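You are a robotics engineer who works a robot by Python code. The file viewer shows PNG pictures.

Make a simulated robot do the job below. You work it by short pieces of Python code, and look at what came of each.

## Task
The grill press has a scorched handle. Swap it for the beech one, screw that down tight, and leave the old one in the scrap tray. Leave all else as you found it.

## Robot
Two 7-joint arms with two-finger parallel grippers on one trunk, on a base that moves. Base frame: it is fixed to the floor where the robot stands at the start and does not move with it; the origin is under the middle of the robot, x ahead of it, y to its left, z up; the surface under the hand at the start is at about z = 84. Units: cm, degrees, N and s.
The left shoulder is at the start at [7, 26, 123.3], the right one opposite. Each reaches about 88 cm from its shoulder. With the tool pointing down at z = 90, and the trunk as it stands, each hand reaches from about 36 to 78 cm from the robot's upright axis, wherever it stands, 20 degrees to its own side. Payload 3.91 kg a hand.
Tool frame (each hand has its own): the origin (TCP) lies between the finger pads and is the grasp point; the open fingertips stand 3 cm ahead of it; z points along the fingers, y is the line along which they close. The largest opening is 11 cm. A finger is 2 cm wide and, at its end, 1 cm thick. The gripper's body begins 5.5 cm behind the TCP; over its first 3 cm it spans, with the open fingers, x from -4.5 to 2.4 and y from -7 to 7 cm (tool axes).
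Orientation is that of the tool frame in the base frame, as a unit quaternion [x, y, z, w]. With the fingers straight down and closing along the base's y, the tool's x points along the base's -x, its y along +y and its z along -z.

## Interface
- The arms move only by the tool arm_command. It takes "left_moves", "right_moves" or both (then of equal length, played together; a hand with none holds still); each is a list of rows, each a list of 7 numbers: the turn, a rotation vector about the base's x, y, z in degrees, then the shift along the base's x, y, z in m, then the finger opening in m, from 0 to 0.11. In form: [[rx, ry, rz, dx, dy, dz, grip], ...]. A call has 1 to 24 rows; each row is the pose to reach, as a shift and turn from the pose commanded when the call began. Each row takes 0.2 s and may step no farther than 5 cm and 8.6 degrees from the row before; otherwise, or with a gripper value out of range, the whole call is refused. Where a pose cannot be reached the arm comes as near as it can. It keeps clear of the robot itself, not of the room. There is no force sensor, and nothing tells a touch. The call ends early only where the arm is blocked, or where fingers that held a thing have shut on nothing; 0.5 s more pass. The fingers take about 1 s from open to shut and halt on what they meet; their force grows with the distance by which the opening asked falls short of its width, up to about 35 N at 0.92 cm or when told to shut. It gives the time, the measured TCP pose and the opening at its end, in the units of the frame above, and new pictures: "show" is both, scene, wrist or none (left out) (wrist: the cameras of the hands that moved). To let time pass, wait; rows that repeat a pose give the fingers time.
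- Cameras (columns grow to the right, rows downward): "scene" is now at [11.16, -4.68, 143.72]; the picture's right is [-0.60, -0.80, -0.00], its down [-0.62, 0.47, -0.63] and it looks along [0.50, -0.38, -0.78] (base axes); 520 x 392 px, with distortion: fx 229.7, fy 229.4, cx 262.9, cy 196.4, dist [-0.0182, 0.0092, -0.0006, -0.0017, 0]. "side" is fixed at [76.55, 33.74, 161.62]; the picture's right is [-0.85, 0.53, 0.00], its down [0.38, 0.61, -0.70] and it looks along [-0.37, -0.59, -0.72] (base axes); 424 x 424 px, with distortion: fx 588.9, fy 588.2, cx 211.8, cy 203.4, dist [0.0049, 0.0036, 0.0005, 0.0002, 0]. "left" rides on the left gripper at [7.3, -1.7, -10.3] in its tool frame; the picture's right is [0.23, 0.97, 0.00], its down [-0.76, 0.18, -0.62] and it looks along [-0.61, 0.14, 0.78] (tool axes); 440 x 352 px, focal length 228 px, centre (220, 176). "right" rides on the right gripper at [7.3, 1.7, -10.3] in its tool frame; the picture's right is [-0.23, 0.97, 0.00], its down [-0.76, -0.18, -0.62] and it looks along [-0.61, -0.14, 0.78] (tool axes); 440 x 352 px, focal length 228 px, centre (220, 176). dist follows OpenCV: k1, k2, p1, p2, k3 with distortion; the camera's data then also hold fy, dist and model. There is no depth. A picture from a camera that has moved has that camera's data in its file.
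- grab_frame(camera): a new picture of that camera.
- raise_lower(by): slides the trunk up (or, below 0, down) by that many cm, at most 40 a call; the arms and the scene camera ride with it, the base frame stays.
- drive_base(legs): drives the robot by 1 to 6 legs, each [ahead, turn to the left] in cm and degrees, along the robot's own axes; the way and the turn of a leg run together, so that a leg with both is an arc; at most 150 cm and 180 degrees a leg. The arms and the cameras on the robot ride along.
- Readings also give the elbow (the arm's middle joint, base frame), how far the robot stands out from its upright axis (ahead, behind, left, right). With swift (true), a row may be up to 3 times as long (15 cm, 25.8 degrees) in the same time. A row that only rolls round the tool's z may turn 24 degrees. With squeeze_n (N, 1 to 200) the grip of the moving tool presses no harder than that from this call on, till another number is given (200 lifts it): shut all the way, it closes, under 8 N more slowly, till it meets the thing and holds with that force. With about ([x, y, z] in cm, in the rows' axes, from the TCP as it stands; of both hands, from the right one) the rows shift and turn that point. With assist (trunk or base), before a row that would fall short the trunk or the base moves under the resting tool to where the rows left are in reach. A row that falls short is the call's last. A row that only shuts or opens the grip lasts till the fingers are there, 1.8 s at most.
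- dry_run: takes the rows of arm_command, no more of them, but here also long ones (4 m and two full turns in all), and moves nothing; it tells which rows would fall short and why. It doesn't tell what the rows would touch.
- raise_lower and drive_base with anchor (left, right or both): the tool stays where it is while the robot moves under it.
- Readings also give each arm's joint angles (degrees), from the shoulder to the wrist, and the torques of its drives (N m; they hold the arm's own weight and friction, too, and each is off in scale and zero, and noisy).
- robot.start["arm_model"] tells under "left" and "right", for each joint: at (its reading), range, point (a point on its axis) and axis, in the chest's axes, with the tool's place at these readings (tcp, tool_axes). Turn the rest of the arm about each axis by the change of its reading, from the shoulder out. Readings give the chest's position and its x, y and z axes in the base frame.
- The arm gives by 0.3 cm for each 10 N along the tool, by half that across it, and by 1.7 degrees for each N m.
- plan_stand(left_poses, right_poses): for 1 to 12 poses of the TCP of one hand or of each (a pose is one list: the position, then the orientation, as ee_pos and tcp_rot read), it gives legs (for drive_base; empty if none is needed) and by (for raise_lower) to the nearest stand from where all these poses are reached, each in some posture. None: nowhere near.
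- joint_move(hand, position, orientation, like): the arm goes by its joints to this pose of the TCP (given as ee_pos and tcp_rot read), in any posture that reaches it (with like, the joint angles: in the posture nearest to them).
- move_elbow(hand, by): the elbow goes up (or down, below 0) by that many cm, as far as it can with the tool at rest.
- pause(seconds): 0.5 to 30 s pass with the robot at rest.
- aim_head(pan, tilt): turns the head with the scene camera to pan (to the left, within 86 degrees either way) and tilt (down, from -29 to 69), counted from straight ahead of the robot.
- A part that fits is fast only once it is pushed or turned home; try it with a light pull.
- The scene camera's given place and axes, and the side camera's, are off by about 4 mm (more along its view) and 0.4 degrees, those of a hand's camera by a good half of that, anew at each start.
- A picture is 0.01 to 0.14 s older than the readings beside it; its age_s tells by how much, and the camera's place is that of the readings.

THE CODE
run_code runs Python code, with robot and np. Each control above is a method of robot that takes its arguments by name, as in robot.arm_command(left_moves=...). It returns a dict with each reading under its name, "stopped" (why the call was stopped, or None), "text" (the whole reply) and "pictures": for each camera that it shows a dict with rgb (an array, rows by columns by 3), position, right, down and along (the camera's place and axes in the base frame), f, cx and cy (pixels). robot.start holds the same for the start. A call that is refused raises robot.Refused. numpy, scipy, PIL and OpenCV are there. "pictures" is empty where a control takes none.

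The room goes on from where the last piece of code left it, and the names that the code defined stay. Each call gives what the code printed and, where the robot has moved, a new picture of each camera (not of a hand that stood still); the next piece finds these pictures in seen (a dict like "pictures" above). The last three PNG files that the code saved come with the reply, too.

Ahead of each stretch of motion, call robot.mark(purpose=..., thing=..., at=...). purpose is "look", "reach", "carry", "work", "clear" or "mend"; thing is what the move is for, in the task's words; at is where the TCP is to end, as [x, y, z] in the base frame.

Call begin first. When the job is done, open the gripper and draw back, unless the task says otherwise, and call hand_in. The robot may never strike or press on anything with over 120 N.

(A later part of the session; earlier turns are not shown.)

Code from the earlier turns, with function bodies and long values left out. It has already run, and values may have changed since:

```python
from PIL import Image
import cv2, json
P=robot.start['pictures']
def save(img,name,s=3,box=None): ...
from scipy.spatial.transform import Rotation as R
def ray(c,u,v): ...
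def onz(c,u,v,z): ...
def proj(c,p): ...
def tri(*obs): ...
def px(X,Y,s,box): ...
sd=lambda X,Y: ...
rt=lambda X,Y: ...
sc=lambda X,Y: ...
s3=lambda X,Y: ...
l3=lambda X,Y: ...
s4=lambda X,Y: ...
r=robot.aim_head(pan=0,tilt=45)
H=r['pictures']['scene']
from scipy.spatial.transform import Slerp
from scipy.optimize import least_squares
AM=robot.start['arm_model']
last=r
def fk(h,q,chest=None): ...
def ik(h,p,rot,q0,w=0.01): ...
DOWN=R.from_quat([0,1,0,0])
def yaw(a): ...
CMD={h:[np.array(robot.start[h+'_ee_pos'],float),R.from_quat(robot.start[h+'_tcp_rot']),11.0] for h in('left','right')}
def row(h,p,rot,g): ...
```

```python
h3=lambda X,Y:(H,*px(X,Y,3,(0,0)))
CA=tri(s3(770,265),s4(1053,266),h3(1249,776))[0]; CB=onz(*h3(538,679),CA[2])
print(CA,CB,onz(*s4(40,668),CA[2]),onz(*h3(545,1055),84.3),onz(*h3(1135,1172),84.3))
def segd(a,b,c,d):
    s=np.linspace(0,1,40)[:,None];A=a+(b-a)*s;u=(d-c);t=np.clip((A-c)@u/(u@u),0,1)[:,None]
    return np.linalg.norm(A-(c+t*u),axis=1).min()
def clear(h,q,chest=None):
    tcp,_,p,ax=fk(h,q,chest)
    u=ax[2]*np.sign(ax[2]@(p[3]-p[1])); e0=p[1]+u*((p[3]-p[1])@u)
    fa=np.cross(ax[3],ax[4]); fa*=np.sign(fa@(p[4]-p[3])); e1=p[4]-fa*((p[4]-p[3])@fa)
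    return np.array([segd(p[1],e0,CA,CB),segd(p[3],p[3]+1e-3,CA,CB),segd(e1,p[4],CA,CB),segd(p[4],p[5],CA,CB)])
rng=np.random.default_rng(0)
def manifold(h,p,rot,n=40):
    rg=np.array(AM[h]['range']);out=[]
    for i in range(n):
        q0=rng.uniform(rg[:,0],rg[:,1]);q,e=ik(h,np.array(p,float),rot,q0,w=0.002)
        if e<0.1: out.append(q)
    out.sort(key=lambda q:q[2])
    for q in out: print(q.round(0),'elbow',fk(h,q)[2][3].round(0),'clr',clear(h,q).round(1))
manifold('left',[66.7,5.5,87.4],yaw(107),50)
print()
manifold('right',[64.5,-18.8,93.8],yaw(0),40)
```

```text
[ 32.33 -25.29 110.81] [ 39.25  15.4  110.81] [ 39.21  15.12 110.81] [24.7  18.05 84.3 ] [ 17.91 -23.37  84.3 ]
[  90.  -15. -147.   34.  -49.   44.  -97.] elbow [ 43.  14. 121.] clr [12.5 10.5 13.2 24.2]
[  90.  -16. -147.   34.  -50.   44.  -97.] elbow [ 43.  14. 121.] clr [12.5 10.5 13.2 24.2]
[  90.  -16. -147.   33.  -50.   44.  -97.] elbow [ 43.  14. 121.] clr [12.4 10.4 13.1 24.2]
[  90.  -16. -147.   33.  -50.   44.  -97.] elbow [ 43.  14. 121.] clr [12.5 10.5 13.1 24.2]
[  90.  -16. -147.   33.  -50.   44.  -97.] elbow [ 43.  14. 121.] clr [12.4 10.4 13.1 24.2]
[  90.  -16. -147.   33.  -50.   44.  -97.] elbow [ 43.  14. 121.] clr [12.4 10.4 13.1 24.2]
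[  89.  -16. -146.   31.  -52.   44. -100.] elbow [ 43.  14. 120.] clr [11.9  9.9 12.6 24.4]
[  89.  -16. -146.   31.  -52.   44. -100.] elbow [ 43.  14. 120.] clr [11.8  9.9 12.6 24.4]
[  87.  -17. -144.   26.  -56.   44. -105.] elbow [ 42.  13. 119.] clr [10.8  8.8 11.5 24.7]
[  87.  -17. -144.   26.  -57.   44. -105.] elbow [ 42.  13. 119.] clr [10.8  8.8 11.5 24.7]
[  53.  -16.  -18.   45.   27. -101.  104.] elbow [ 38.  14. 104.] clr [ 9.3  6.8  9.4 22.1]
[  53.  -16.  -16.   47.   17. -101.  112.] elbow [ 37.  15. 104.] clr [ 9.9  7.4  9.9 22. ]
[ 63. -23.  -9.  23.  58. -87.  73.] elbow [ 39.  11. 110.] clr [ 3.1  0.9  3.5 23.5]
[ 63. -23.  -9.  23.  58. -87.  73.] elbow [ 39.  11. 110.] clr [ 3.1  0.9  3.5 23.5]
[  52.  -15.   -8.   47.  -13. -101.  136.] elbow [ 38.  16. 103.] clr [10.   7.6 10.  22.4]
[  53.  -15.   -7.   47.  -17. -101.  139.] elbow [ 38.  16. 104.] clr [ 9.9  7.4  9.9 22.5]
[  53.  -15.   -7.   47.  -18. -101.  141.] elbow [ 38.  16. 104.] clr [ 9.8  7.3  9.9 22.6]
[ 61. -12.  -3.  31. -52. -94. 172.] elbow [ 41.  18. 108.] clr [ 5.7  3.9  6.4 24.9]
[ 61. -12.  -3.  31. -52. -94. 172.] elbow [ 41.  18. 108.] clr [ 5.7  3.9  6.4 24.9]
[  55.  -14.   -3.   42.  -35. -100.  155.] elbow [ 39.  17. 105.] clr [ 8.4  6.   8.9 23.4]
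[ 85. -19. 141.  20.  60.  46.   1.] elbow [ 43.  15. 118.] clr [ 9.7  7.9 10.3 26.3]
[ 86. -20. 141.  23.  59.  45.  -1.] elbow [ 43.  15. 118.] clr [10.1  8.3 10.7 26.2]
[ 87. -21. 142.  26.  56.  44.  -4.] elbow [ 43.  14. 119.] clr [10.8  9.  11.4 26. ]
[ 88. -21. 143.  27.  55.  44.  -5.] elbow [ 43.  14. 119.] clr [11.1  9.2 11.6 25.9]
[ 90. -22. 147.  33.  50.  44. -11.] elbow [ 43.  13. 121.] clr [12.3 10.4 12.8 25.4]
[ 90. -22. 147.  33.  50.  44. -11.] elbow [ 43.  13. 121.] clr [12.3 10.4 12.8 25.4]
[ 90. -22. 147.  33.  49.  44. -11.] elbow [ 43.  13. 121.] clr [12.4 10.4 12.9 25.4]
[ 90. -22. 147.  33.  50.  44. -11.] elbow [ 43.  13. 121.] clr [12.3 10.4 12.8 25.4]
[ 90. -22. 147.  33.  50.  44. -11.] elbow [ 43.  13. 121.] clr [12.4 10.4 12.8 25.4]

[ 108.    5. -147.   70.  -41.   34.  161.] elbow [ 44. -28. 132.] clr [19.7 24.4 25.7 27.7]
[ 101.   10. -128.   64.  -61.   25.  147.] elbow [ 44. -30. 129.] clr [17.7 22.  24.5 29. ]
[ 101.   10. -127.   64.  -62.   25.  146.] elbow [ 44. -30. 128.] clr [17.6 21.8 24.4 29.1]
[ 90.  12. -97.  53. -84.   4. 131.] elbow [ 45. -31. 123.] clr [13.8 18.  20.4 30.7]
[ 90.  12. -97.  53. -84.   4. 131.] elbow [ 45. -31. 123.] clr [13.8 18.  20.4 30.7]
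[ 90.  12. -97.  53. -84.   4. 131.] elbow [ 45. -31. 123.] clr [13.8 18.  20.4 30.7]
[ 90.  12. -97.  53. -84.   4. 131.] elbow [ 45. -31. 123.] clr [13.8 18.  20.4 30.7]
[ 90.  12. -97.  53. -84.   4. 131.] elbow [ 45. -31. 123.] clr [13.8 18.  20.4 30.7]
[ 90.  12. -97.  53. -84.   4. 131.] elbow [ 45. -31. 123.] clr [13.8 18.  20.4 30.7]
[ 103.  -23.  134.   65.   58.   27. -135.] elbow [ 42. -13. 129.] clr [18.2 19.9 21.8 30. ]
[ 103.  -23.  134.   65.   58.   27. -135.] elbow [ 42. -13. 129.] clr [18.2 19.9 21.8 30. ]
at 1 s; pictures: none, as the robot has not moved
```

```python
from scipy.ndimage import gaussian_filter1d
def path(h,wps,v=4.0,w=8.0,smooth=0.7,ease=True,start=None):
    """wps: list of (pos,rot,grip); None keeps. returns list of (p,rot,g) rows"""
    pts=[tuple(CMD[h]) if start is None else start]
    for p,rot,g in wps:
        a=pts[-1];pts.append((a[0] if p is None else np.array(p,float),a[1] if rot is None else rot,a[2] if g is None else g))
    T=[0]
    for a,b in zip(pts,pts[1:]):
        T.append(T[-1]+max(np.linalg.norm(b[0]-a[0])/v,np.degrees((b[1]*a[1].inv()).magnitude())/w,1e-3))
    T=np.array(T);N=400;s=np.linspace(0,T[-1],N)
    X=np.stack([np.interp(s,T,[p[0][i] for p in pts]) for i in range(3)]+[np.interp(s,T,[p[2] for p in pts])],1)
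    Q=Slerp(T,R.concatenate([p[1] for p in pts]))(np.clip(s,0,T[-1])).as_quat()
    for i in range(1,N):
        if Q[i]@Q[i-1]<0:Q[i]*=-1
    X=np.c_[X,Q]
    if len(pts)>2 and smooth>0:
        E=np.r_[2*X[0]-X[:0:-1],X,2*X[-1]-X[-2::-1]]
        X=gaussian_filter1d(E,min(smooth/T[-1]*N,N/5),axis=0)[N-1:2*N-1]
    n=int(np.ceil(T[-1]+(1.2 if ease else 0)))
    wt=np.ones(n)
    if ease and n>2: wt[0]=wt[-1]=0.4
    u=np.cumsum(wt)/wt.sum()*T[-1]
    Y=np.stack([np.interp(u,s,X[:,i]) for i in range(8)],1)
    return [(y[:3],R.from_quat(y[4:]),float(np.clip(y[3],0,11))) for y in Y]
def brief(r,hs):
    print('t',r['time'],'stopped',r['stopped'],'chest z',r['chest position'][2])
    for h in hs:
        e=np.degrees((R.from_quat(r[h+'_tcp_rot'])*CMD[h][1].inv()).as_rotvec())
        print(' ',h,r[h+'_ee_pos'],'dp',np.array(r[h+'_ee_pos'])-CMD[h][0],'dr',e,'grip',r[h+'_grip_width'],'\n    q',r[h+'_joint angles'],'tau',r[h+'_joint torques'],'elbow',r[h+'_elbow'],'clr',clear(h,r[h+'_joint angles']).min().round(1))
LOG=[]
def run(left=None,right=None,quiet=False,**kw):
    global last
    seq={h:s for h,s in(('left',left),('right',right)) if s}
    n=max(len(s) for s in seq.values())
    for h in seq: seq[h]=list(seq[h])+[seq[h][-1]]*(n-len(seq[h]))
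    for i in range(0,n,24):
        args={h+'_moves':[row(h,*x) for x in s[i:i+24]] for h,s in seq.items()}
        r=robot.arm_command(**args,**kw);last=r;LOG.append({k:v for k,v in r.items() if k!='pictures'})
        for h,s in seq.items(): CMD[h]=list(s[i:i+24][-1])
        extra=[k for k in r if k not in robot.start]
        if extra: print({k:r[k] for k in extra})
        if r['stopped']:
            print('STOPPED',r['text'])
            for h in seq: CMD[h][0]=np.array(r[h+'_ee_pos']);CMD[h][1]=R.from_quat(r[h+'_tcp_rot'])
            raise RuntimeError('stopped')
    if not quiet: brief(r,seq)
    return r
def dry(left=None,right=None):
    seq={h:s for h,s in(('left',left),('right',right)) if s}
    n=max(len(s) for s in seq.values())
    for h in seq: seq[h]=list(seq[h])+[seq[h][-1]]*(n-len(seq[h]))
    idx=np.unique(np.linspace(0,n-1,min(n,24)).round().astype(int))
    t=robot.dry_run(**{h+'_moves':[row(h,*s[i]) for i in idx] for h,s in seq.items()})['text']
    print(n,'rows:',t);return t.startswith('every row')
pl=path('left',[([33,-1,118],yaw(8),None),([48,2,118],yaw(48),9),([63,5,110],yaw(92),7),([66.6,5.4,101],yaw(107),6)])
if dry(left=pl):
    robot.mark(purpose="reach",thing="screwdriver",at=[66.6,5.4,87.4])
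    r=run(left=pl)
```

```text
16 rows: every row is in reach
{"left joints allow a turn about the tool's z of": [80.0, -300.0]}
t 5.2 stopped None chest z 123.22
  left [66.7, 5.47, 101.16] dp [0.1  0.07 0.16] dr [-0.39 -0.14 -0.01] grip 5.91 
    q [102.8, -13.6, -134.1, 36.3, -69.0, 44.8, -109.4] tau [24.29, 3.25, 2.55, -4.69, -0.11, -0.14, 0.01] elbow [43.01, 15.22, 129.12] clr 18.7
at 5 s; pictures: scene, left, side
```

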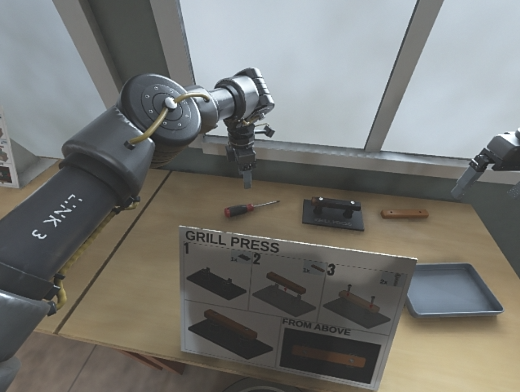

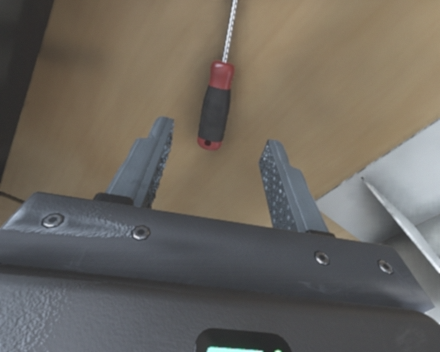

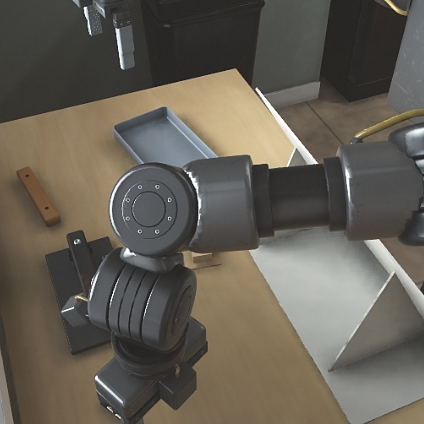

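```python
S1=dict(seen)
save(S1['left'],'a.png',7,(150,0,290,170))
save(S1['scene'],'b.png',8,(210,180,380,240))
# rectified card
c=S1['scene']
src=np.float32([px(538,679,3,(0,0)),px(1249,776,3,(0,0)),px(1135,1172,3,(0,0)),px(545,1055,3,(0,0))])
M=cv2.getPerspectiveTransform(src,np.float32([[0,0],[1400,0],[1400,1000],[0,1000]]))
im=cv2.warpPerspective(c['rgb'],M,(1400,1000),flags=cv2.INTER_CUBIC)
save(np.clip((im/255.)**0.7*400,0,255),'c.png',1)
```

```text
at 5 s; pictures: a.png, b.png, c.png
```

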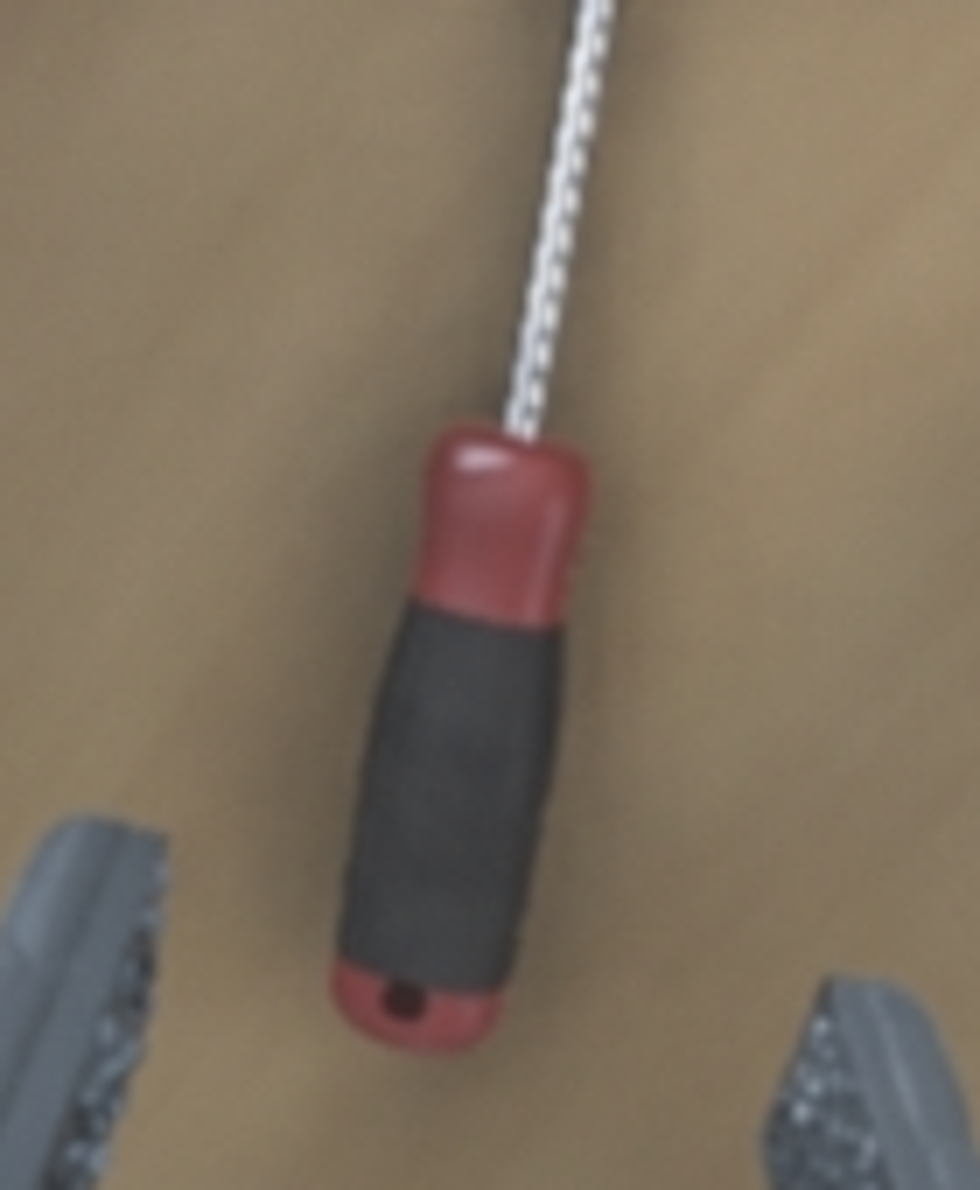

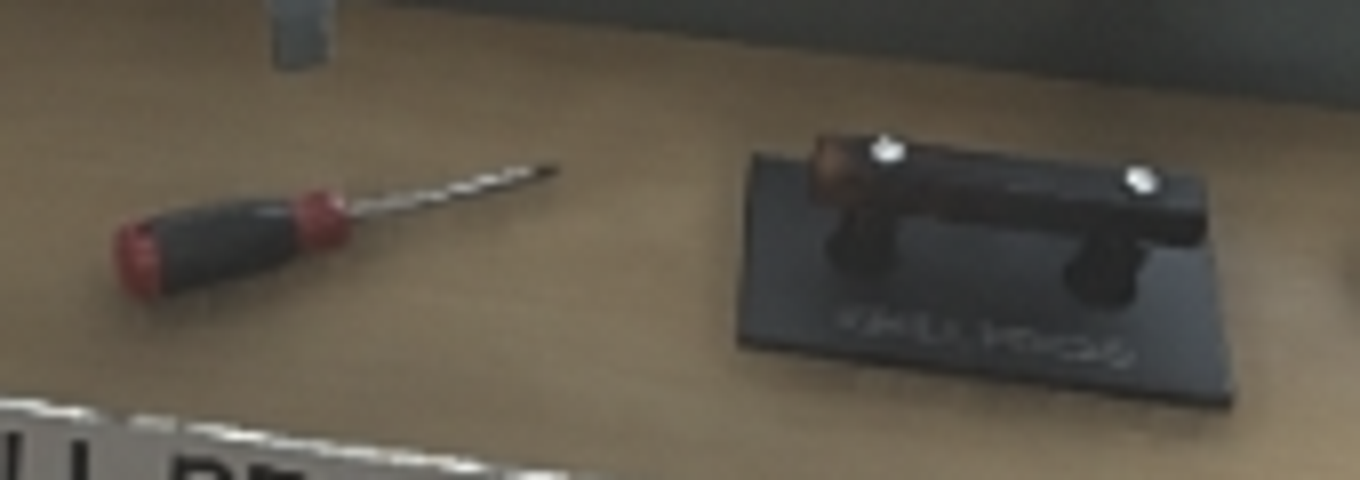

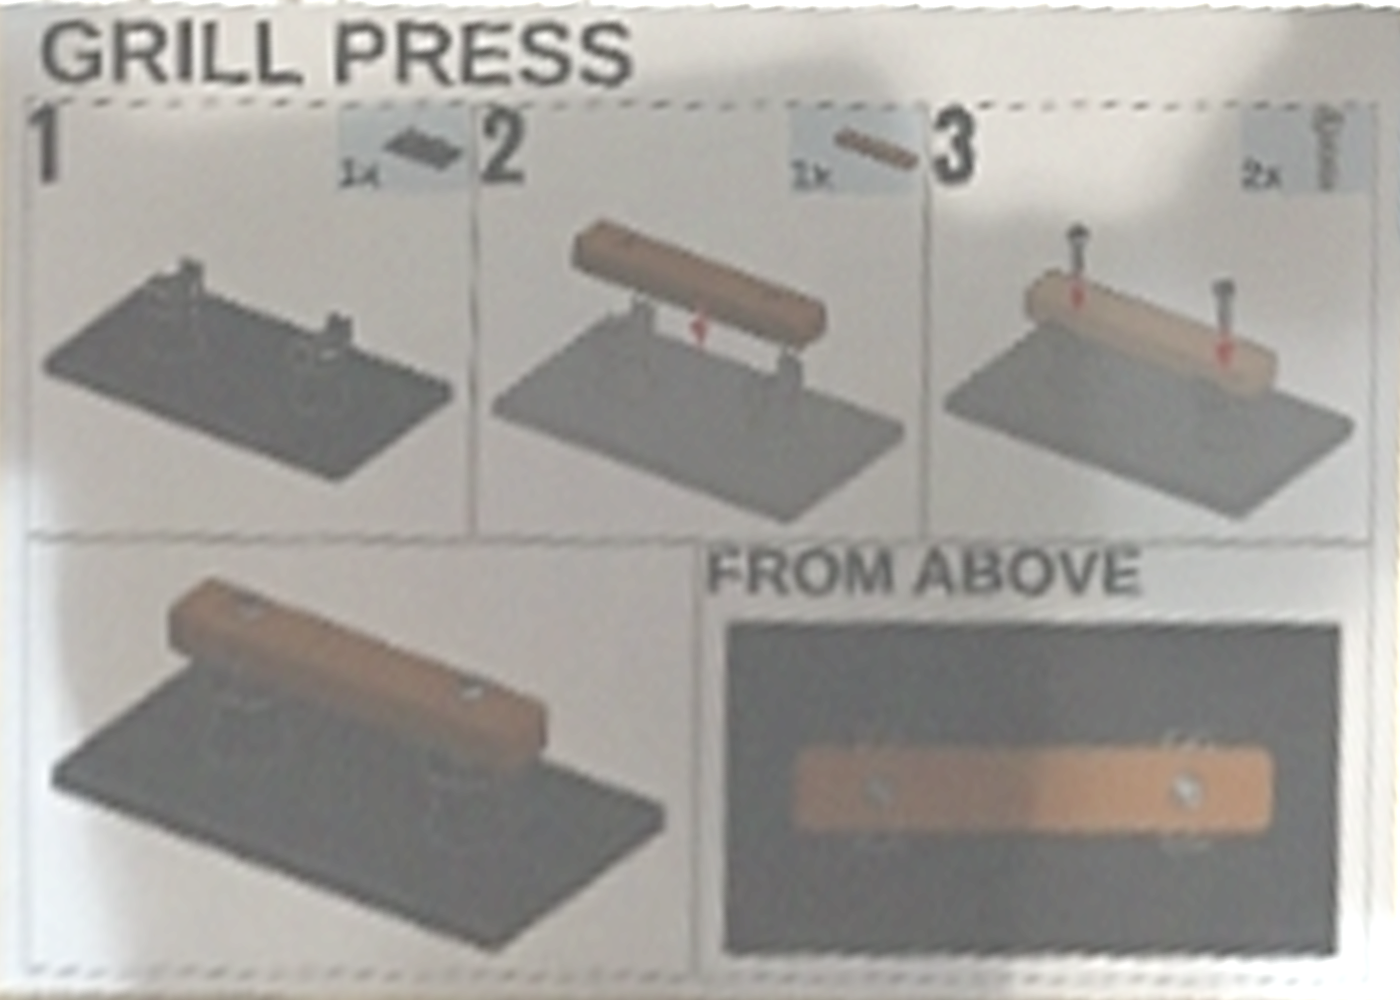

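```python
l7=lambda X,Y:(S1['left'],*px(X,Y,7,(150,0)))
c8=lambda X,Y:(S1['scene'],*px(X,Y,8,(210,180)))
print('tip',tri(s3(301,1203),c8(560,168)))
print('neck',tri(l7(518,440),c8(342,212),l3(620,645)))
print('butt',tri(l7(408,1052),c8(120,265),l3(740,638)))
for z in (85.2,85.5):
    a=onz(*l7(597,0),z);b=onz(*l7(518,440),z);c_=onz(*l7(408,1052),z)
    print(a,b,c_,np.degrees(np.arctan2(*(c_-a)[1::-1])),np.linalg.norm(b-c_),onz(*s3(301,1203),z))
    for L,Rr in(((428,470),(592,490)),((412,595),(563,625)),((365,760),(552,790)),((335,960),(510,990))):
        A=onz(*l7(*L),z);B=onz(*l7(*Rr),z);print('   ',(A+B)/2,np.linalg.norm(A-B))
print('screws',tri(sd(651,980),c8(888,150)),tri(sd(540,640),c8(1142,180)))
def frame(x,z):
    z=np.array(z,float);z/=np.linalg.norm(z);x=np.array(x,float);x-=z*(x@z);x/=np.linalg.norm(x)
    return R.from_matrix(np.c_[x,np.cross(z,x),z])
def hd(a): return np.array([np.cos(np.radians(a)),np.sin(np.radians(a)),0])
def sim(h,seq,q=None,every=3):
    q=np.array(last[h+'_joint angles']) if q is None else q
    for i,(p,rot,g) in enumerate(seq):
        q,e=ik(h,p,rot,q)
        if i%every==0 or i==len(seq)-1: print(i,p,q.round(0),round(e,2),'clr',clear(h,q).min().round(1))
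    return q
for phi in(0,-30,-60):
    pl=path('left',[([66.6,5.4,87.4],None,None),([66,5.4,100],None,None),([64,-3,120],frame([0,0,-1],hd(phi)),None)])
    print(phi);dry(left=pl);sim('left',pl,every=6)
```

```text
tip (array([70.27, -5.75, 85.17]), [0.24, 0.24])
neck (array([67.37,  3.53, 85.56]), [0.03, 0.17, 0.2])
butt (array([63.88, 12.98, 86.11]), [0.38, 0.1, 0.29])
[69.1  -1.39 85.2 ] [67.31  3.62 85.2 ] [63.66 13.92 85.2 ] 109.54599608982447 10.930328528031385 [70.2  -5.48 85.2 ]
    [67.13  4.16 85.2 ] 2.5192869323265588
    [66.46  6.   85.2 ] 2.4599984901169725
    [65.52  8.62 85.2 ] 3.2282486323294592
    [64.21 12.31 85.2 ] 3.2916190590359933
[69.11 -1.39 85.5 ] [67.35  3.57 85.5 ] [63.73 13.75 85.5 ] 109.54599608982453 10.805267560891437 [70.23 -5.33 85.5 ]
    [67.17  4.1  85.5 ] 2.4904621390505017
    [66.51  5.92 85.5 ] 2.4318520543032665
    [65.57  8.51 85.5 ] 3.1913121491220213
    [64.28 12.16 85.5 ] 3.2539575137380874
screws (array([ 64.74, -18.33,  91.96]), [0.2, 0.2]) (array([ 63.08, -28.14,  91.96]), [0.18, 0.18])
0
25 rows: left hand would fall short: row 17, 18, 19, 20, 21, 22, 23, 24 (row 17: the arm would meet the robot's body; short by 0.5 cm and 3.0 degrees; another posture of the arm reaches the last pose; with assist the robot looks for a place from which the rows are in reach)
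0 [66.6   5.4  99.46] [ 101.  -14. -134.   36.  -68.   43. -109.] 0.0 clr 17.8
6 [66.09  5.34 98.02] [ 101.  -12. -131.   40.  -68.   39. -107.] 0.0 clr 17.6
12 [ 65.34   2.64 106.56] [ 115.  -21. -135.   62.  -70.   17. -112.] 0.0 clr 23.5
18 [ 64.64  -0.33 113.64] [ 119.  -23. -127.   79.  -84.  -21. -124.] 0.0 clr 16.6
24 [ 64.  -3. 120.] [ 124.  -23. -132.   96.  -84.  -50. -135.] 0.1 clr 12.8
-30
27 rows: left hand would fall short: row 23, 24 (row 23: joint 3, 7 at its end (1 is at the shoulder); short by 1.1 cm and 8.0 degrees; another posture of the arm reaches the last pose; with assist the robot looks for a place from which the rows are in reach)
0 [66.6   5.4  99.43] [ 101.  -14. -134.   36.  -68.   43. -109.] 0.0 clr 17.7
6 [66.07  5.33 98.41] [ 101.  -12. -131.   41.  -68.   38. -107.] 0.01 clr 18.0
12 [ 65.4    2.89 105.98] [ 116.  -12. -129.   74.  -64.    6. -109.] 0.0 clr 22.2
18 [ 64.77   0.25 112.26] [ 127.  -17. -136.   97.  -59.  -28. -118.] 0.0 clr 14.9
24 [ 64.15  -2.38 118.54] [ 132.  -11. -147.  110.  -20.  -64. -172.] 0.18 clr 12.6
26 [ 64.  -3. 120.] [ 134.  -15. -147.  111.  -23.  -68. -172.] 3.38 clr 12.0
-60
30 rows: left hand would fall short: row 19, 20, 21, 22, 23, 24 (row 19: joint 3, 7 at its end (1 is at the shoulder); short by 0.9 cm and 8.0 degrees; another posture of the arm reaches the last pose; with assist the robot looks for a place from which the rows are in reach)
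0 [66.6   5.4  99.45] [ 101.  -14. -134.   36.  -68.   43. -109.] 0.0 clr 17.8
6 [66.08  5.35 98.17] [ 101.  -12. -130.   41.  -68.   38. -107.] 0.01 clr 17.9
12 [ 65.49   3.25 105.12] [ 115.   -5. -125.   81.  -59.    0. -108.] 0.0 clr 21.5
18 [ 64.94   0.96 110.56] [ 123.   -3. -133.  103.  -43.  -37. -130.] 0.0 clr 14.5
24 [ 64.4   -1.32 116.01] [ 131.   -6. -147.  111.   -5.  -57. -172.] 5.57 clr 12.9
29 [ 64.  -3. 120.] [ 138.  -20. -147.  116.  -16.  -72. -172.] 16.23 clr 10.0
at 5 s; pictures: scene, side
```

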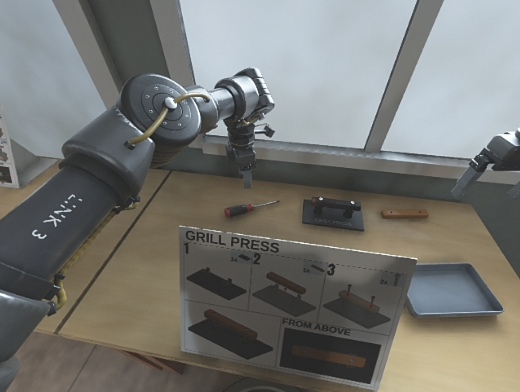

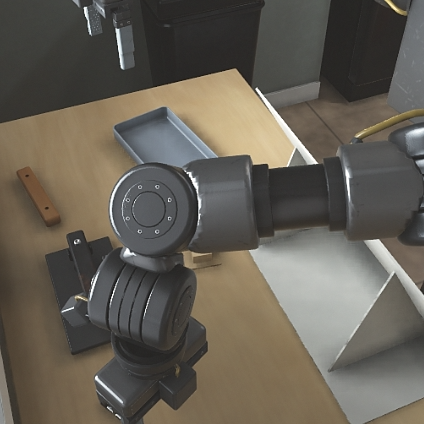

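```python
SD_P=np.array([66.8,5.1,87.3]);SD_R=yaw(109.3)
robot.mark(purpose="reach",thing="screwdriver",at=SD_P.tolist())
pl=path('left',[([66.8,5.1,94],SD_R,5),(SD_P,SD_R,4.5)],v=3)
r=run(left=pl+[(SD_P,SD_R,0)])
```

```text
{"left joints allow a turn about the tool's z of": [70.0, -280.0]}
t 7.5 stopped None chest z 123.22
  left [66.87, 5.04, 87.3] dp [ 0.07 -0.06  0.  ] dr [-0.09  0.07 -0.18] grip 2.69 
    q [86.8, -17.7, -146.1, 25.1, -55.3, 46.2, -101.2] tau [23.52, 0.35, 1.59, -5.23, -0.06, -0.03, 0.08] elbow [42.35, 12.85, 118.62] clr 8.6
at 8 s; pictures: scene, left, side
```

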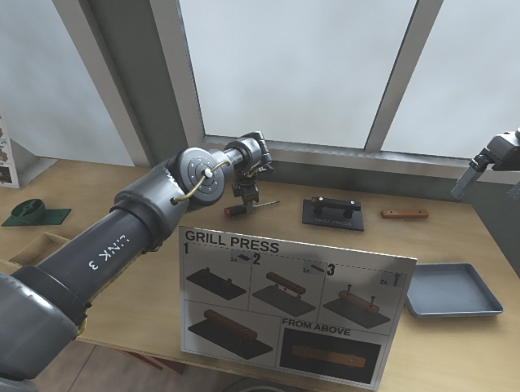

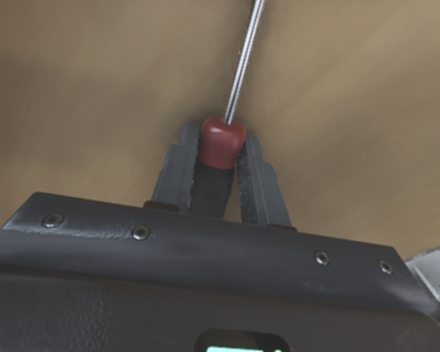

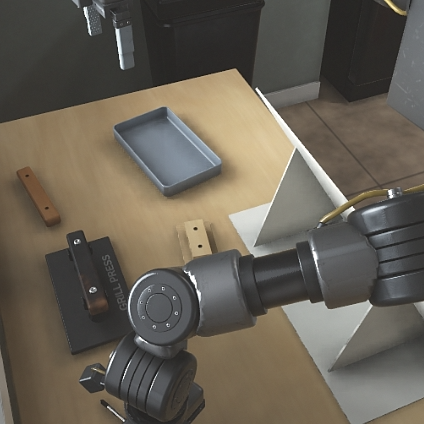

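```python
S2=dict(seen)
save(S2['left'],'a.png',5,(130,0,330,240))
def Lrot(psi,beta): return yaw(109.3+psi)*R.from_euler('y',-beta,degrees=True)
for psi,beta,pos in((160,50,[57,-2,116]),(170,90,[57,-4,121]),(160,70,[57,-4,118])):
    RL=Lrot(psi,beta);pos=np.array(pos,float)
    print(psi,beta,'x',RL.apply([1,0,0]),'z',RL.apply([0,0,1]))
    pl=path('left',[([66.5,5.1,93],None,None),([61,4,108],Lrot(psi*.4,0),None),([58,0,pos[2]-1],Lrot(psi*.75,beta*.4),None),(pos,RL,None)])
    dry(left=pl);sim('left',pl,every=5)
    RR=frame(-RL.apply([0,1,0])*np.sign(RL.apply([0,1,0])[0]),RL.apply([1,0,0]))
    pr=pos+RL.apply([-5.5,0,1.8])
    print('right',pr,RR.as_matrix().T.ravel())
    q,e=ik('right',pr,RR,np.array([110,10,-128,64,-61,25,140.]));print(q,e,fk('right',q)[2][3])
```

```text
160 50 x [ 0.01  0.64 -0.77] z [-0.01 -0.77 -0.64]
25 rows: every row is in reach
0 [66.71  5.1  88.8 ] [  89.  -16. -142.   28.  -58.   43. -102.] 0.01 clr 10.2
5 [ 63.89   4.58 100.12] [ 102.   -8. -118.   47.  -76.   29.  -75.] 0.01 clr 19.3
10 [ 60.76   3.63 108.54] [ 110.   -6. -111.   54.  -84.   31.  -34.] 0.0 clr 24.0
15 [ 58.78   1.04 113.18] [ 114.   -9. -117.   46.  -84.   53.   -3.] 0.0 clr 25.4
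20 [ 57.53  -0.94 115.47] [104.   9. -85.  66. -77.  35.  44.] 0.01 clr 24.9
24 [ 57.  -2. 116.] [ 91.  20. -68.  87. -65.  18.  74.] 0.0 clr 24.5
right [ 56.94  -6.91 119.06] [-1.    0.01  0.    0.01  0.77  0.64  0.01  0.64 -0.77]
[113.08  28.96 -97.29  91.44 -51.25  33.71 171.35] 0.020920651933880107 [ 39.04 -41.71 136.44]
170 90 x [-0.  0. -1.] z [ 0.16 -0.99 -0.  ]
29 rows: every row is in reach
0 [66.71  5.1  88.8 ] [  89.  -16. -142.   28.  -58.   43. -102.] 0.01 clr 10.2
5 [64.03  4.61 99.73] [ 101.   -8. -118.   46.  -76.   29.  -75.] 0.01 clr 19.0
10 [ 61.     3.85 108.16] [ 109.   -5. -110.   54.  -84.   30.  -34.] 0.0 clr 23.8
15 [ 59.25   1.66 115.01] [ 116.  -12. -130.   39.  -83.   72.  -14.] 0.02 clr 25.6
20 [ 57.85  -0.61 120.14] [107.   7. -87.  55. -80.  50.  31.] 0.04 clr 25.5
25 [ 57.28  -2.9  120.72] [ 76.  22. -52.  90. -53.  19.  67.] 0.01 clr 22.0
28 [ 57.  -4. 121.] [ 63.  22. -45. 101. -39.   5.  71.] 0.0 clr 16.7
right [ 57.29  -5.78 126.5 ] [-0.99 -0.16  0.   -0.16  0.99  0.   -0.    0.   -1.  ]
[ 136.55   -8.96 -132.18   59.63  -75.86   63.43  139.  ] 0.040295909446319146 [ 34.03 -17.91 148.68]
160 70 x [ 0.    0.34 -0.94] z [-0.01 -0.94 -0.34]
26 rows: every row is in reach
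0 [66.71  5.1  88.83] [  89.  -16. -142.   29.  -58.   43. -102.] 0.01 clr 10.2
5 [ 63.83   4.57 100.27] [ 102.   -8. -118.   47.  -76.   29.  -74.] 0.01 clr 19.4
10 [ 60.71   3.58 108.88] [ 111.   -6. -112.   53.  -84.   34.  -35.] 0.0 clr 24.1
15 [ 58.8    1.06 114.61] [ 115.  -13. -129.   39.  -84.   71.  -11.] 0.01 clr 25.5
20 [ 57.6   -1.59 117.4 ] [102.  10. -81.  62. -77.  41.  38.] 0.02 clr 24.2
25 [ 57.  -4. 118.] [ 77.  21. -55.  90. -55.  16.  70.] 0.0 clr 21.2
right [ 56.96  -7.57 122.55] [-1.    0.01 -0.    0.01  0.94  0.34  0.    0.34 -0.94]
[ 124.65   15.6  -104.86   79.4   -69.54   41.52  163.46] 0.014620290357309277 [ 38.16 -33.36 143.76]
at 8 s; pictures: scene, side, a.png
```

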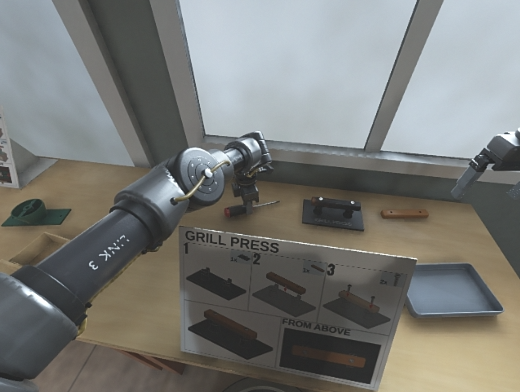

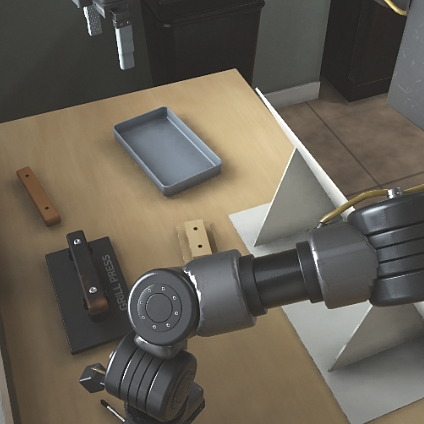

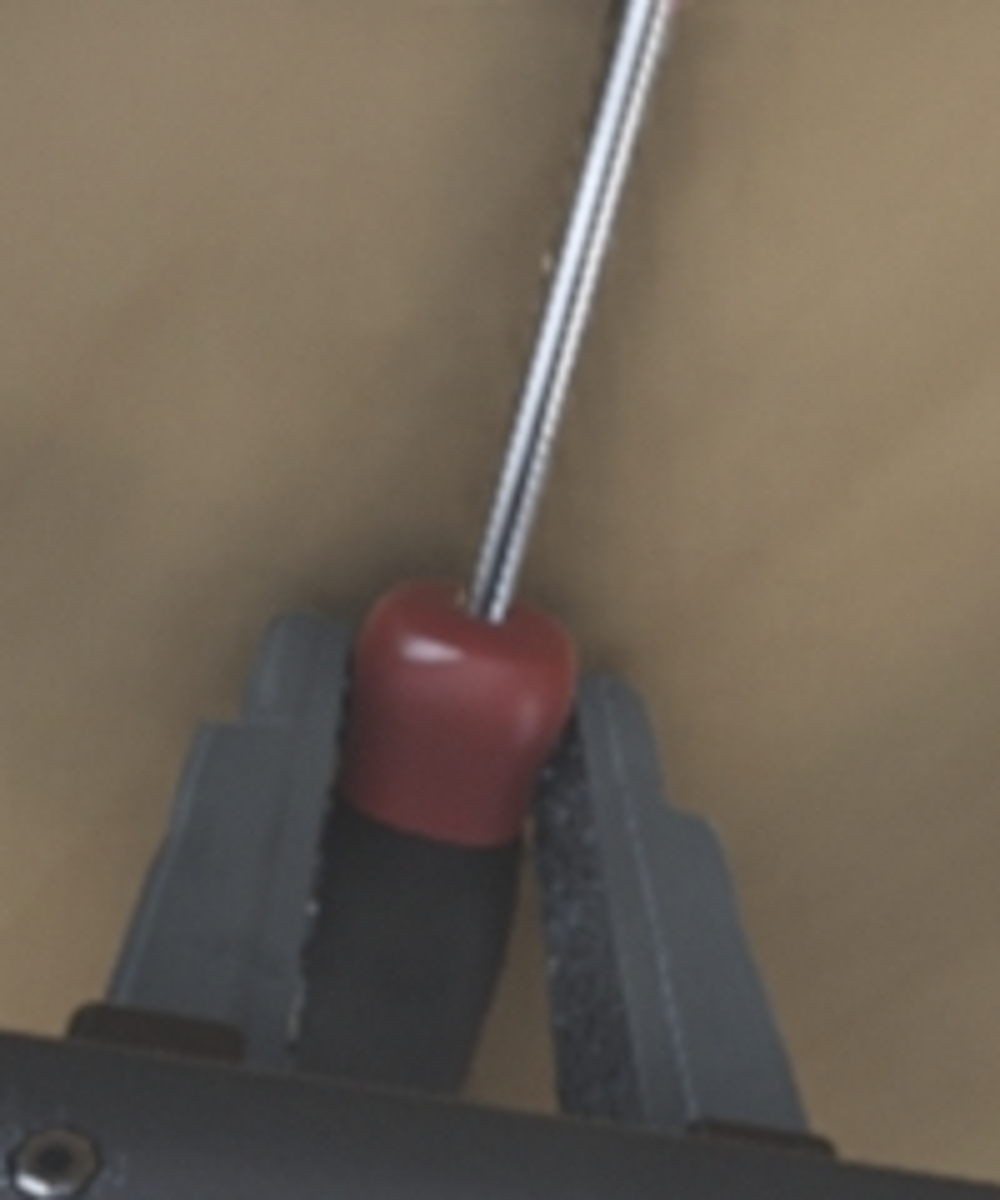

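```python
RL=Lrot(170,90);HP=np.array([58,-7,118.])
RR=frame(-RL.apply([0,1,0])*np.sign(RL.apply([0,1,0])[0]),RL.apply([1,0,0]))
pr=HP+RL.apply([-5.5,0,1.8]);print(pr)
dry(right=path('right',[(pr+[0,0,8],RR,6),(pr,RR,5)]))
dry(right=path('right',[([64.5,-18.8,108],RR,6)]))
q0=np.array(last['right_joint angles'])
for tgt in (pr+[0,0,8],np.array([55,-22,132.])):
  for like in ([125,15,-105,79,-69,41,140.],):
    q1,e=ik('right',tgt,RR,np.array(like));print(tgt,q1,e)
    for s in np.linspace(0,1,9):
        q=q0+(q1-q0)*s;p,rot,pts,_=fk('right',q);print('  ',p,rot.apply([0,0,1]),pts[3])
manifold('right',pr,RR,30)
print();manifold('right',[64.5,-18.8,108],RR,30)
```

```text
[ 58.29  -8.78 123.5 ]
14 rows: right hand would fall short: row 6, 7, 8, 9, 10, 11, 12, 13, 14 (row 6: joint 2, 5 at its end (1 is at the shoulder); short by 4.1 cm and 1.0 degrees; another posture of the arm reaches the last pose; with assist the robot looks for a place from which the rows are in reach)
10 rows: right hand would fall short: row 6, 7, 8, 9, 10 (row 6: joint 2, 5 at its end (1 is at the shoulder); short by 1.6 cm and 0.0 degrees; another posture of the arm reaches the last pose; with assist the robot looks for a place from which the rows are in reach)
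[ 58.29  -8.78 131.5 ] [ 142.01  -11.16 -147.     56.46  -67.6    77.06  136.21] 0.5043929325334449
   [ 46.87 -46.4  114.12] [ 0. -0. -1.] [ 23.13 -51.8  146.06]
   [ 40.72 -56.5  112.47] [ 0.13  0.28 -0.95] [ 12.5  -59.73 139.93]
   [ 38.63 -56.61 104.68] [ 0.22  0.59 -0.77] [  8.8  -63.63 128.5 ]
   [ 42.67 -47.97  98.18] [ 0.18  0.84 -0.51] [ 13.75 -63.05 117.78]
   [ 48.86 -34.73  97.53] [-0.04  0.95 -0.32] [ 24.64 -58.23 113.3 ]
   [ 53.07 -21.96 101.75] [-0.32  0.89 -0.34] [ 35.93 -50.03 117.36]
   [ 55.26 -13.34 108.14] [-0.47  0.68 -0.56] [ 42.19 -39.63 128.14]
   [ 57.34  -9.68 117.08] [-0.36  0.37 -0.86] [ 40.57 -28.28 140.95]
   [ 58.03  -8.81 131.28] [ 0.01  0.01 -1.  ] [ 31.76 -17.09 150.64]
[ 55. -22. 132.] [ 145.1     7.47 -138.27   69.39  -84.     62.41  120.96] 0.05236330245483211
   [ 46.87 -46.4  114.12] [ 0. -0. -1.] [ 23.13 -51.8  146.06]
   [ 40.44 -56.5  113.81] [ 0.11  0.21 -0.97] [ 12.57 -58.97 141.36]
   [ 37.31 -57.78 107.42] [ 0.2   0.48 -0.85] [  7.99 -63.1  131.58]
   [ 40.   -51.43 101.32] [ 0.17  0.73 -0.66] [ 11.18 -63.79 121.78]
   [ 45.57 -40.92 100.  ] [ 0.    0.86 -0.51] [ 20.28 -61.1  116.92]
   [ 50.25 -30.49 103.44] [-0.22  0.83 -0.51] [ 30.77 -55.51 119.61]
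   [ 53.11 -23.44 109.7 ] [-0.35  0.65 -0.68] [ 37.7  -47.73 129.04]
   [ 55.02 -20.97 118.62] [-0.27  0.35 -0.9 ] [ 37.79 -38.62 141.68]
   [ 54.98 -22.   131.97] [ 0.  0. -1.] [ 30.58 -28.94 152.91]
[ 131.   -3. -123.   61.  -84.   51.  135.] elbow [ 37. -22. 146.] clr [25.9 35.9 38.5 39. ]
[ 131.   -3. -123.   61.  -84.   51.  135.] elbow [ 37. -22. 146.] clr [25.9 35.9 38.5 39. ]

[ 122.    5. -147.   72.  -46.   46.  150.] elbow [ 40. -27. 141.] clr [24.1 31.6 32.4 33.1]
[ 116.    9. -129.   65.  -69.   38.  135.] elbow [ 42. -29. 138.] clr [22.4 29.  31.5 34.4]
[ 110.   10. -113.   58.  -84.   27.  126.] elbow [ 43. -30. 135.] clr [20.6 26.6 29.1 34.6]
[ 110.   10. -113.   58.  -84.   27.  126.] elbow [ 43. -30. 135.] clr [20.6 26.6 29.1 34.6]
[ 114.  -23.  126.   61.   78.   31. -134.] elbow [ 41. -14. 136.] clr [22.  26.  27.8 34.6]
at 8 s; pictures: scene, side
```

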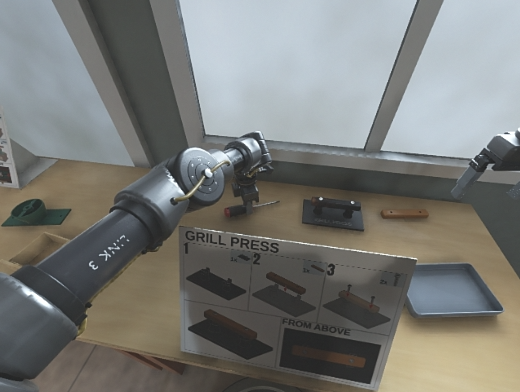

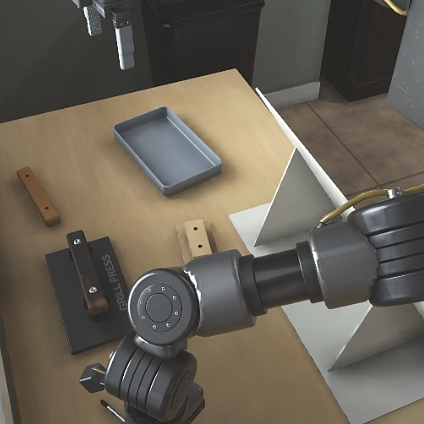

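```python
PSI,BETA=178,70
RL=Lrot(PSI,BETA);HP=np.array([58,-7,115.])
RR=frame(-RL.apply([0,1,0])*np.sign(RL.apply([0,1,0])[0]),RL.apply([1,0,0]))
pr=HP+RL.apply([-5.8,0,1.8]);pre=HP+RL.apply([-13.5,0,1.8]);print(pr,pre)
like=np.array([125,15,-120,79,-69,41,140.])
for t in(pr,pre): print(ik('right',t,RR,like))
tgt=np.array([56,-30,125.])
q1,e=ik('right',tgt,RR,like);print(q1,e)
robot.mark(purpose="reach",thing="screwdriver",at=pr.tolist())
try:
    r=robot.joint_move(hand='right',position=tgt.tolist(),orientation=RR.as_quat().tolist(),like=q1.tolist())
    last=r;CMD['right'][:2]=[tgt,RR];brief(r,['right','left'])
except robot.Refused as ex: print('refused',ex)
```

```text
[ 59.09 -10.51 119.83] [ 59.88 -13.02 127.07]
(array([ 124.3 ,   12.89, -116.7 ,   71.07,  -66.69,   52.38,  137.67]), np.float64(0.008433725790115188))
(array([ 133.5 ,    7.66, -131.9 ,   61.71,  -63.56,   70.21,  131.85]), np.float64(0.0364857345286167))
[ 138.4    26.29 -138.4    73.99  -71.56   65.06  114.22] 0.028998831269318542
t 13.6 stopped None chest z 123.43
  right [56.02, -30.05, 124.99] dp [ 0.02 -0.05 -0.01] dr [0.26 0.14 0.01] grip 10.97 
    q [137.6, 26.2, -137.5, 72.9, -73.6, 64.9, 112.5] tau [23.12, -7.04, 5.73, -5.41, 0.22, 0.44, -0.01] elbow [32.05, -40.78, 147.54] clr 27.5
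  left [66.91, 5.03, 87.3] dp [ 0.11 -0.07  0.  ] dr [-0.12  0.23 -0.18] grip 2.65 
    q [86.5, -18.0, -147.0, 24.3, -55.0, 46.9, -101.1] tau [23.66, 0.71, 1.13, -5.56, 0.04, -0.11, 0.06] elbow [42.13, 12.77, 118.57] clr 8.6
at 14 s; pictures: scene, right, side
```

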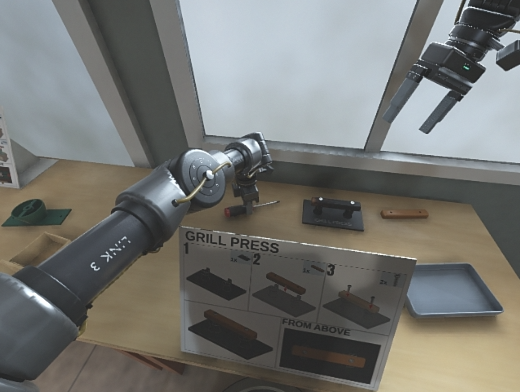

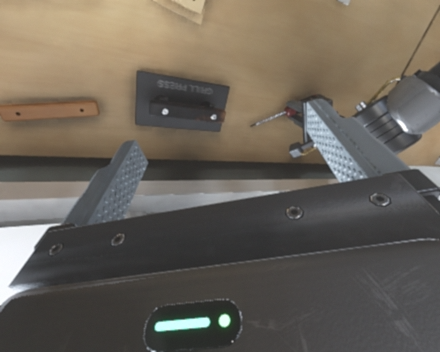

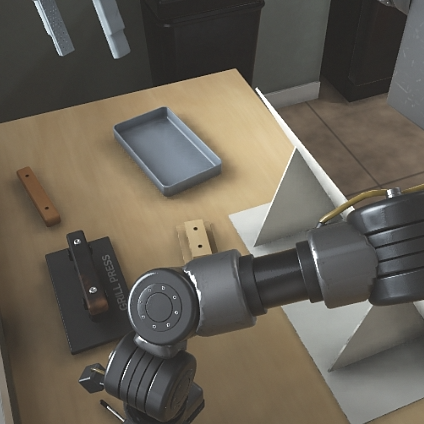

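```python
S3=dict(seen)
LW=[([66.5,5.1,93],SD_R,None),([61,4,106],Lrot(PSI*.4,0),None),([58.5,-1,113],Lrot(PSI*.75,BETA*.45),None)]
pl=path('left',LW+[(HP,RL,None)],w=9.5)
prr=path('right',[(pre,RR,5.5)],v=3)
prr=[tuple(CMD['right'])]*(len(pl)-len(prr))+prr
if dry(left=pl,right=prr):
    robot.mark(purpose="carry",thing="screwdriver",at=HP.tolist())
    r=run(left=pl,right=prr,swift=True)
```

```text
24 rows: every row is in reach
{"left joints allow a turn about the tool's z of": [280.0, -100.0], "right joints allow a turn about the tool's z of": [60.0, -330.0]}
t 18.9 stopped None chest z 123.47
  left [58.17, -7.01, 115.04] dp [ 0.17 -0.01  0.04] dr [-0.   -0.1   0.14] grip 2.65 
    q [77.1, 21.9, -66.3, 100.2, -39.8, -7.5, 83.5] tau [20.77, 1.35, 9.66, 0.73, 2.09, 0.13, 0.04] elbow [42.27, 37.57, 116.45] clr 17.2
  right [59.73, -13.11, 126.95] dp [-0.15 -0.09 -0.12] dr [-0.34  0.15  0.14] grip 5.47 
    q [132.0, 6.6, -130.4, 58.3, -70.6, 69.9, 125.5] tau [24.75, -0.03, 5.28, -6.1, 0.01, 0.4, -0.13] elbow [36.45, -27.72, 147.37] clr 26.4
at 19 s; pictures: scene, right, left, side
```

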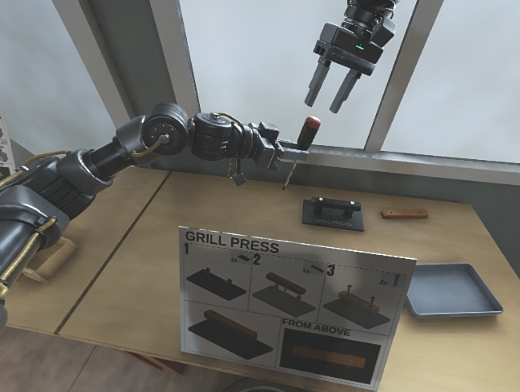

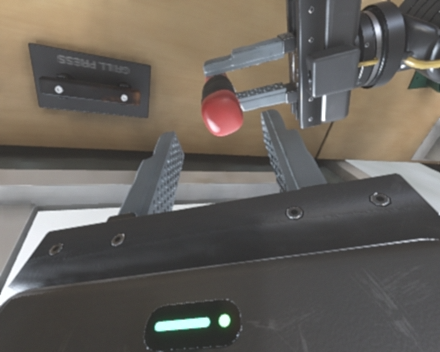

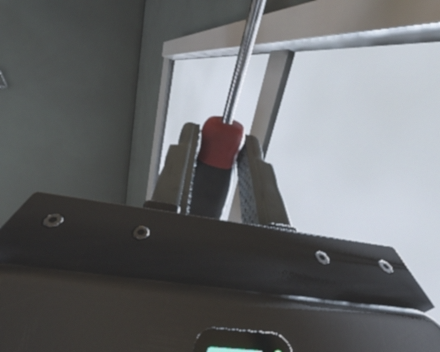

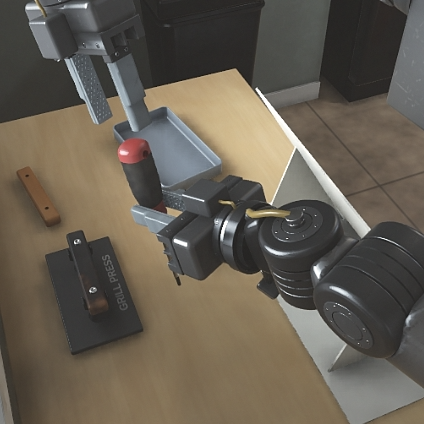

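```python
S4=dict(seen)
def pose(h,r=None):
    r=last if r is None else r
    return np.array(r[h+'_ee_pos']),R.from_quat(r[h+'_tcp_rot'])
def tw(h,p,r=None):
    a,b=pose(h,r);return a+b.apply(p)
def wt(h,p,r=None):
    a,b=pose(h,r);return b.inv().apply(np.array(p)-a)
def over(c,pts,name,s=6,box=None,half=70,gam=1.0):
    uv=np.atleast_2d(proj(c,pts))
    if box is None:
        m=uv.mean(0).round().astype(int);box=(m[0]-half,m[1]-half,m[0]+half,m[1]+half)
    im=np.array(Image.fromarray(c['rgb']).crop(box).resize(((box[2]-box[0])*s,(box[3]-box[1])*s),Image.BICUBIC))
    if gam!=1: im=((im/255.)**gam*255).astype(np.uint8)
    for u,v in uv:
        cv2.circle(im,(int(round((u-box[0]+.5)*s-.5)),int(round((v-box[1]+.5)*s-.5))),3,(0,255,0),-1)
    Image.fromarray(im).save(name);print(name,'box',tuple(map(int,box)),'s',s)
ax=tw('left',[[-8.7,0,1.8],[-5,0,1.8],[0,0,1.8],[1.6,0,1.8],[6,0,1.8],[11.3,0,1.8]])
over(S4['side'],ax,'a.png',6,half=90);over(S4['scene'],ax,'b.png',10,half=50);over(S4['right'],np.r_[ax,tw('left',[[-1,1.33,3],[-1,-1.33,3]]),tw('right',[[1,2.73,3],[1,-2.73,3],[-1,2.73,3],[-1,-2.73,3]])],'c.png',6,half=85)
```

```text
a.png box (59, 120, 239, 300) s 6
b.png box (249, 102, 349, 202) s 10
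c.png box (134, 24, 304, 194) s 6
at 19 s; pictures: a.png, b.png, c.png
```

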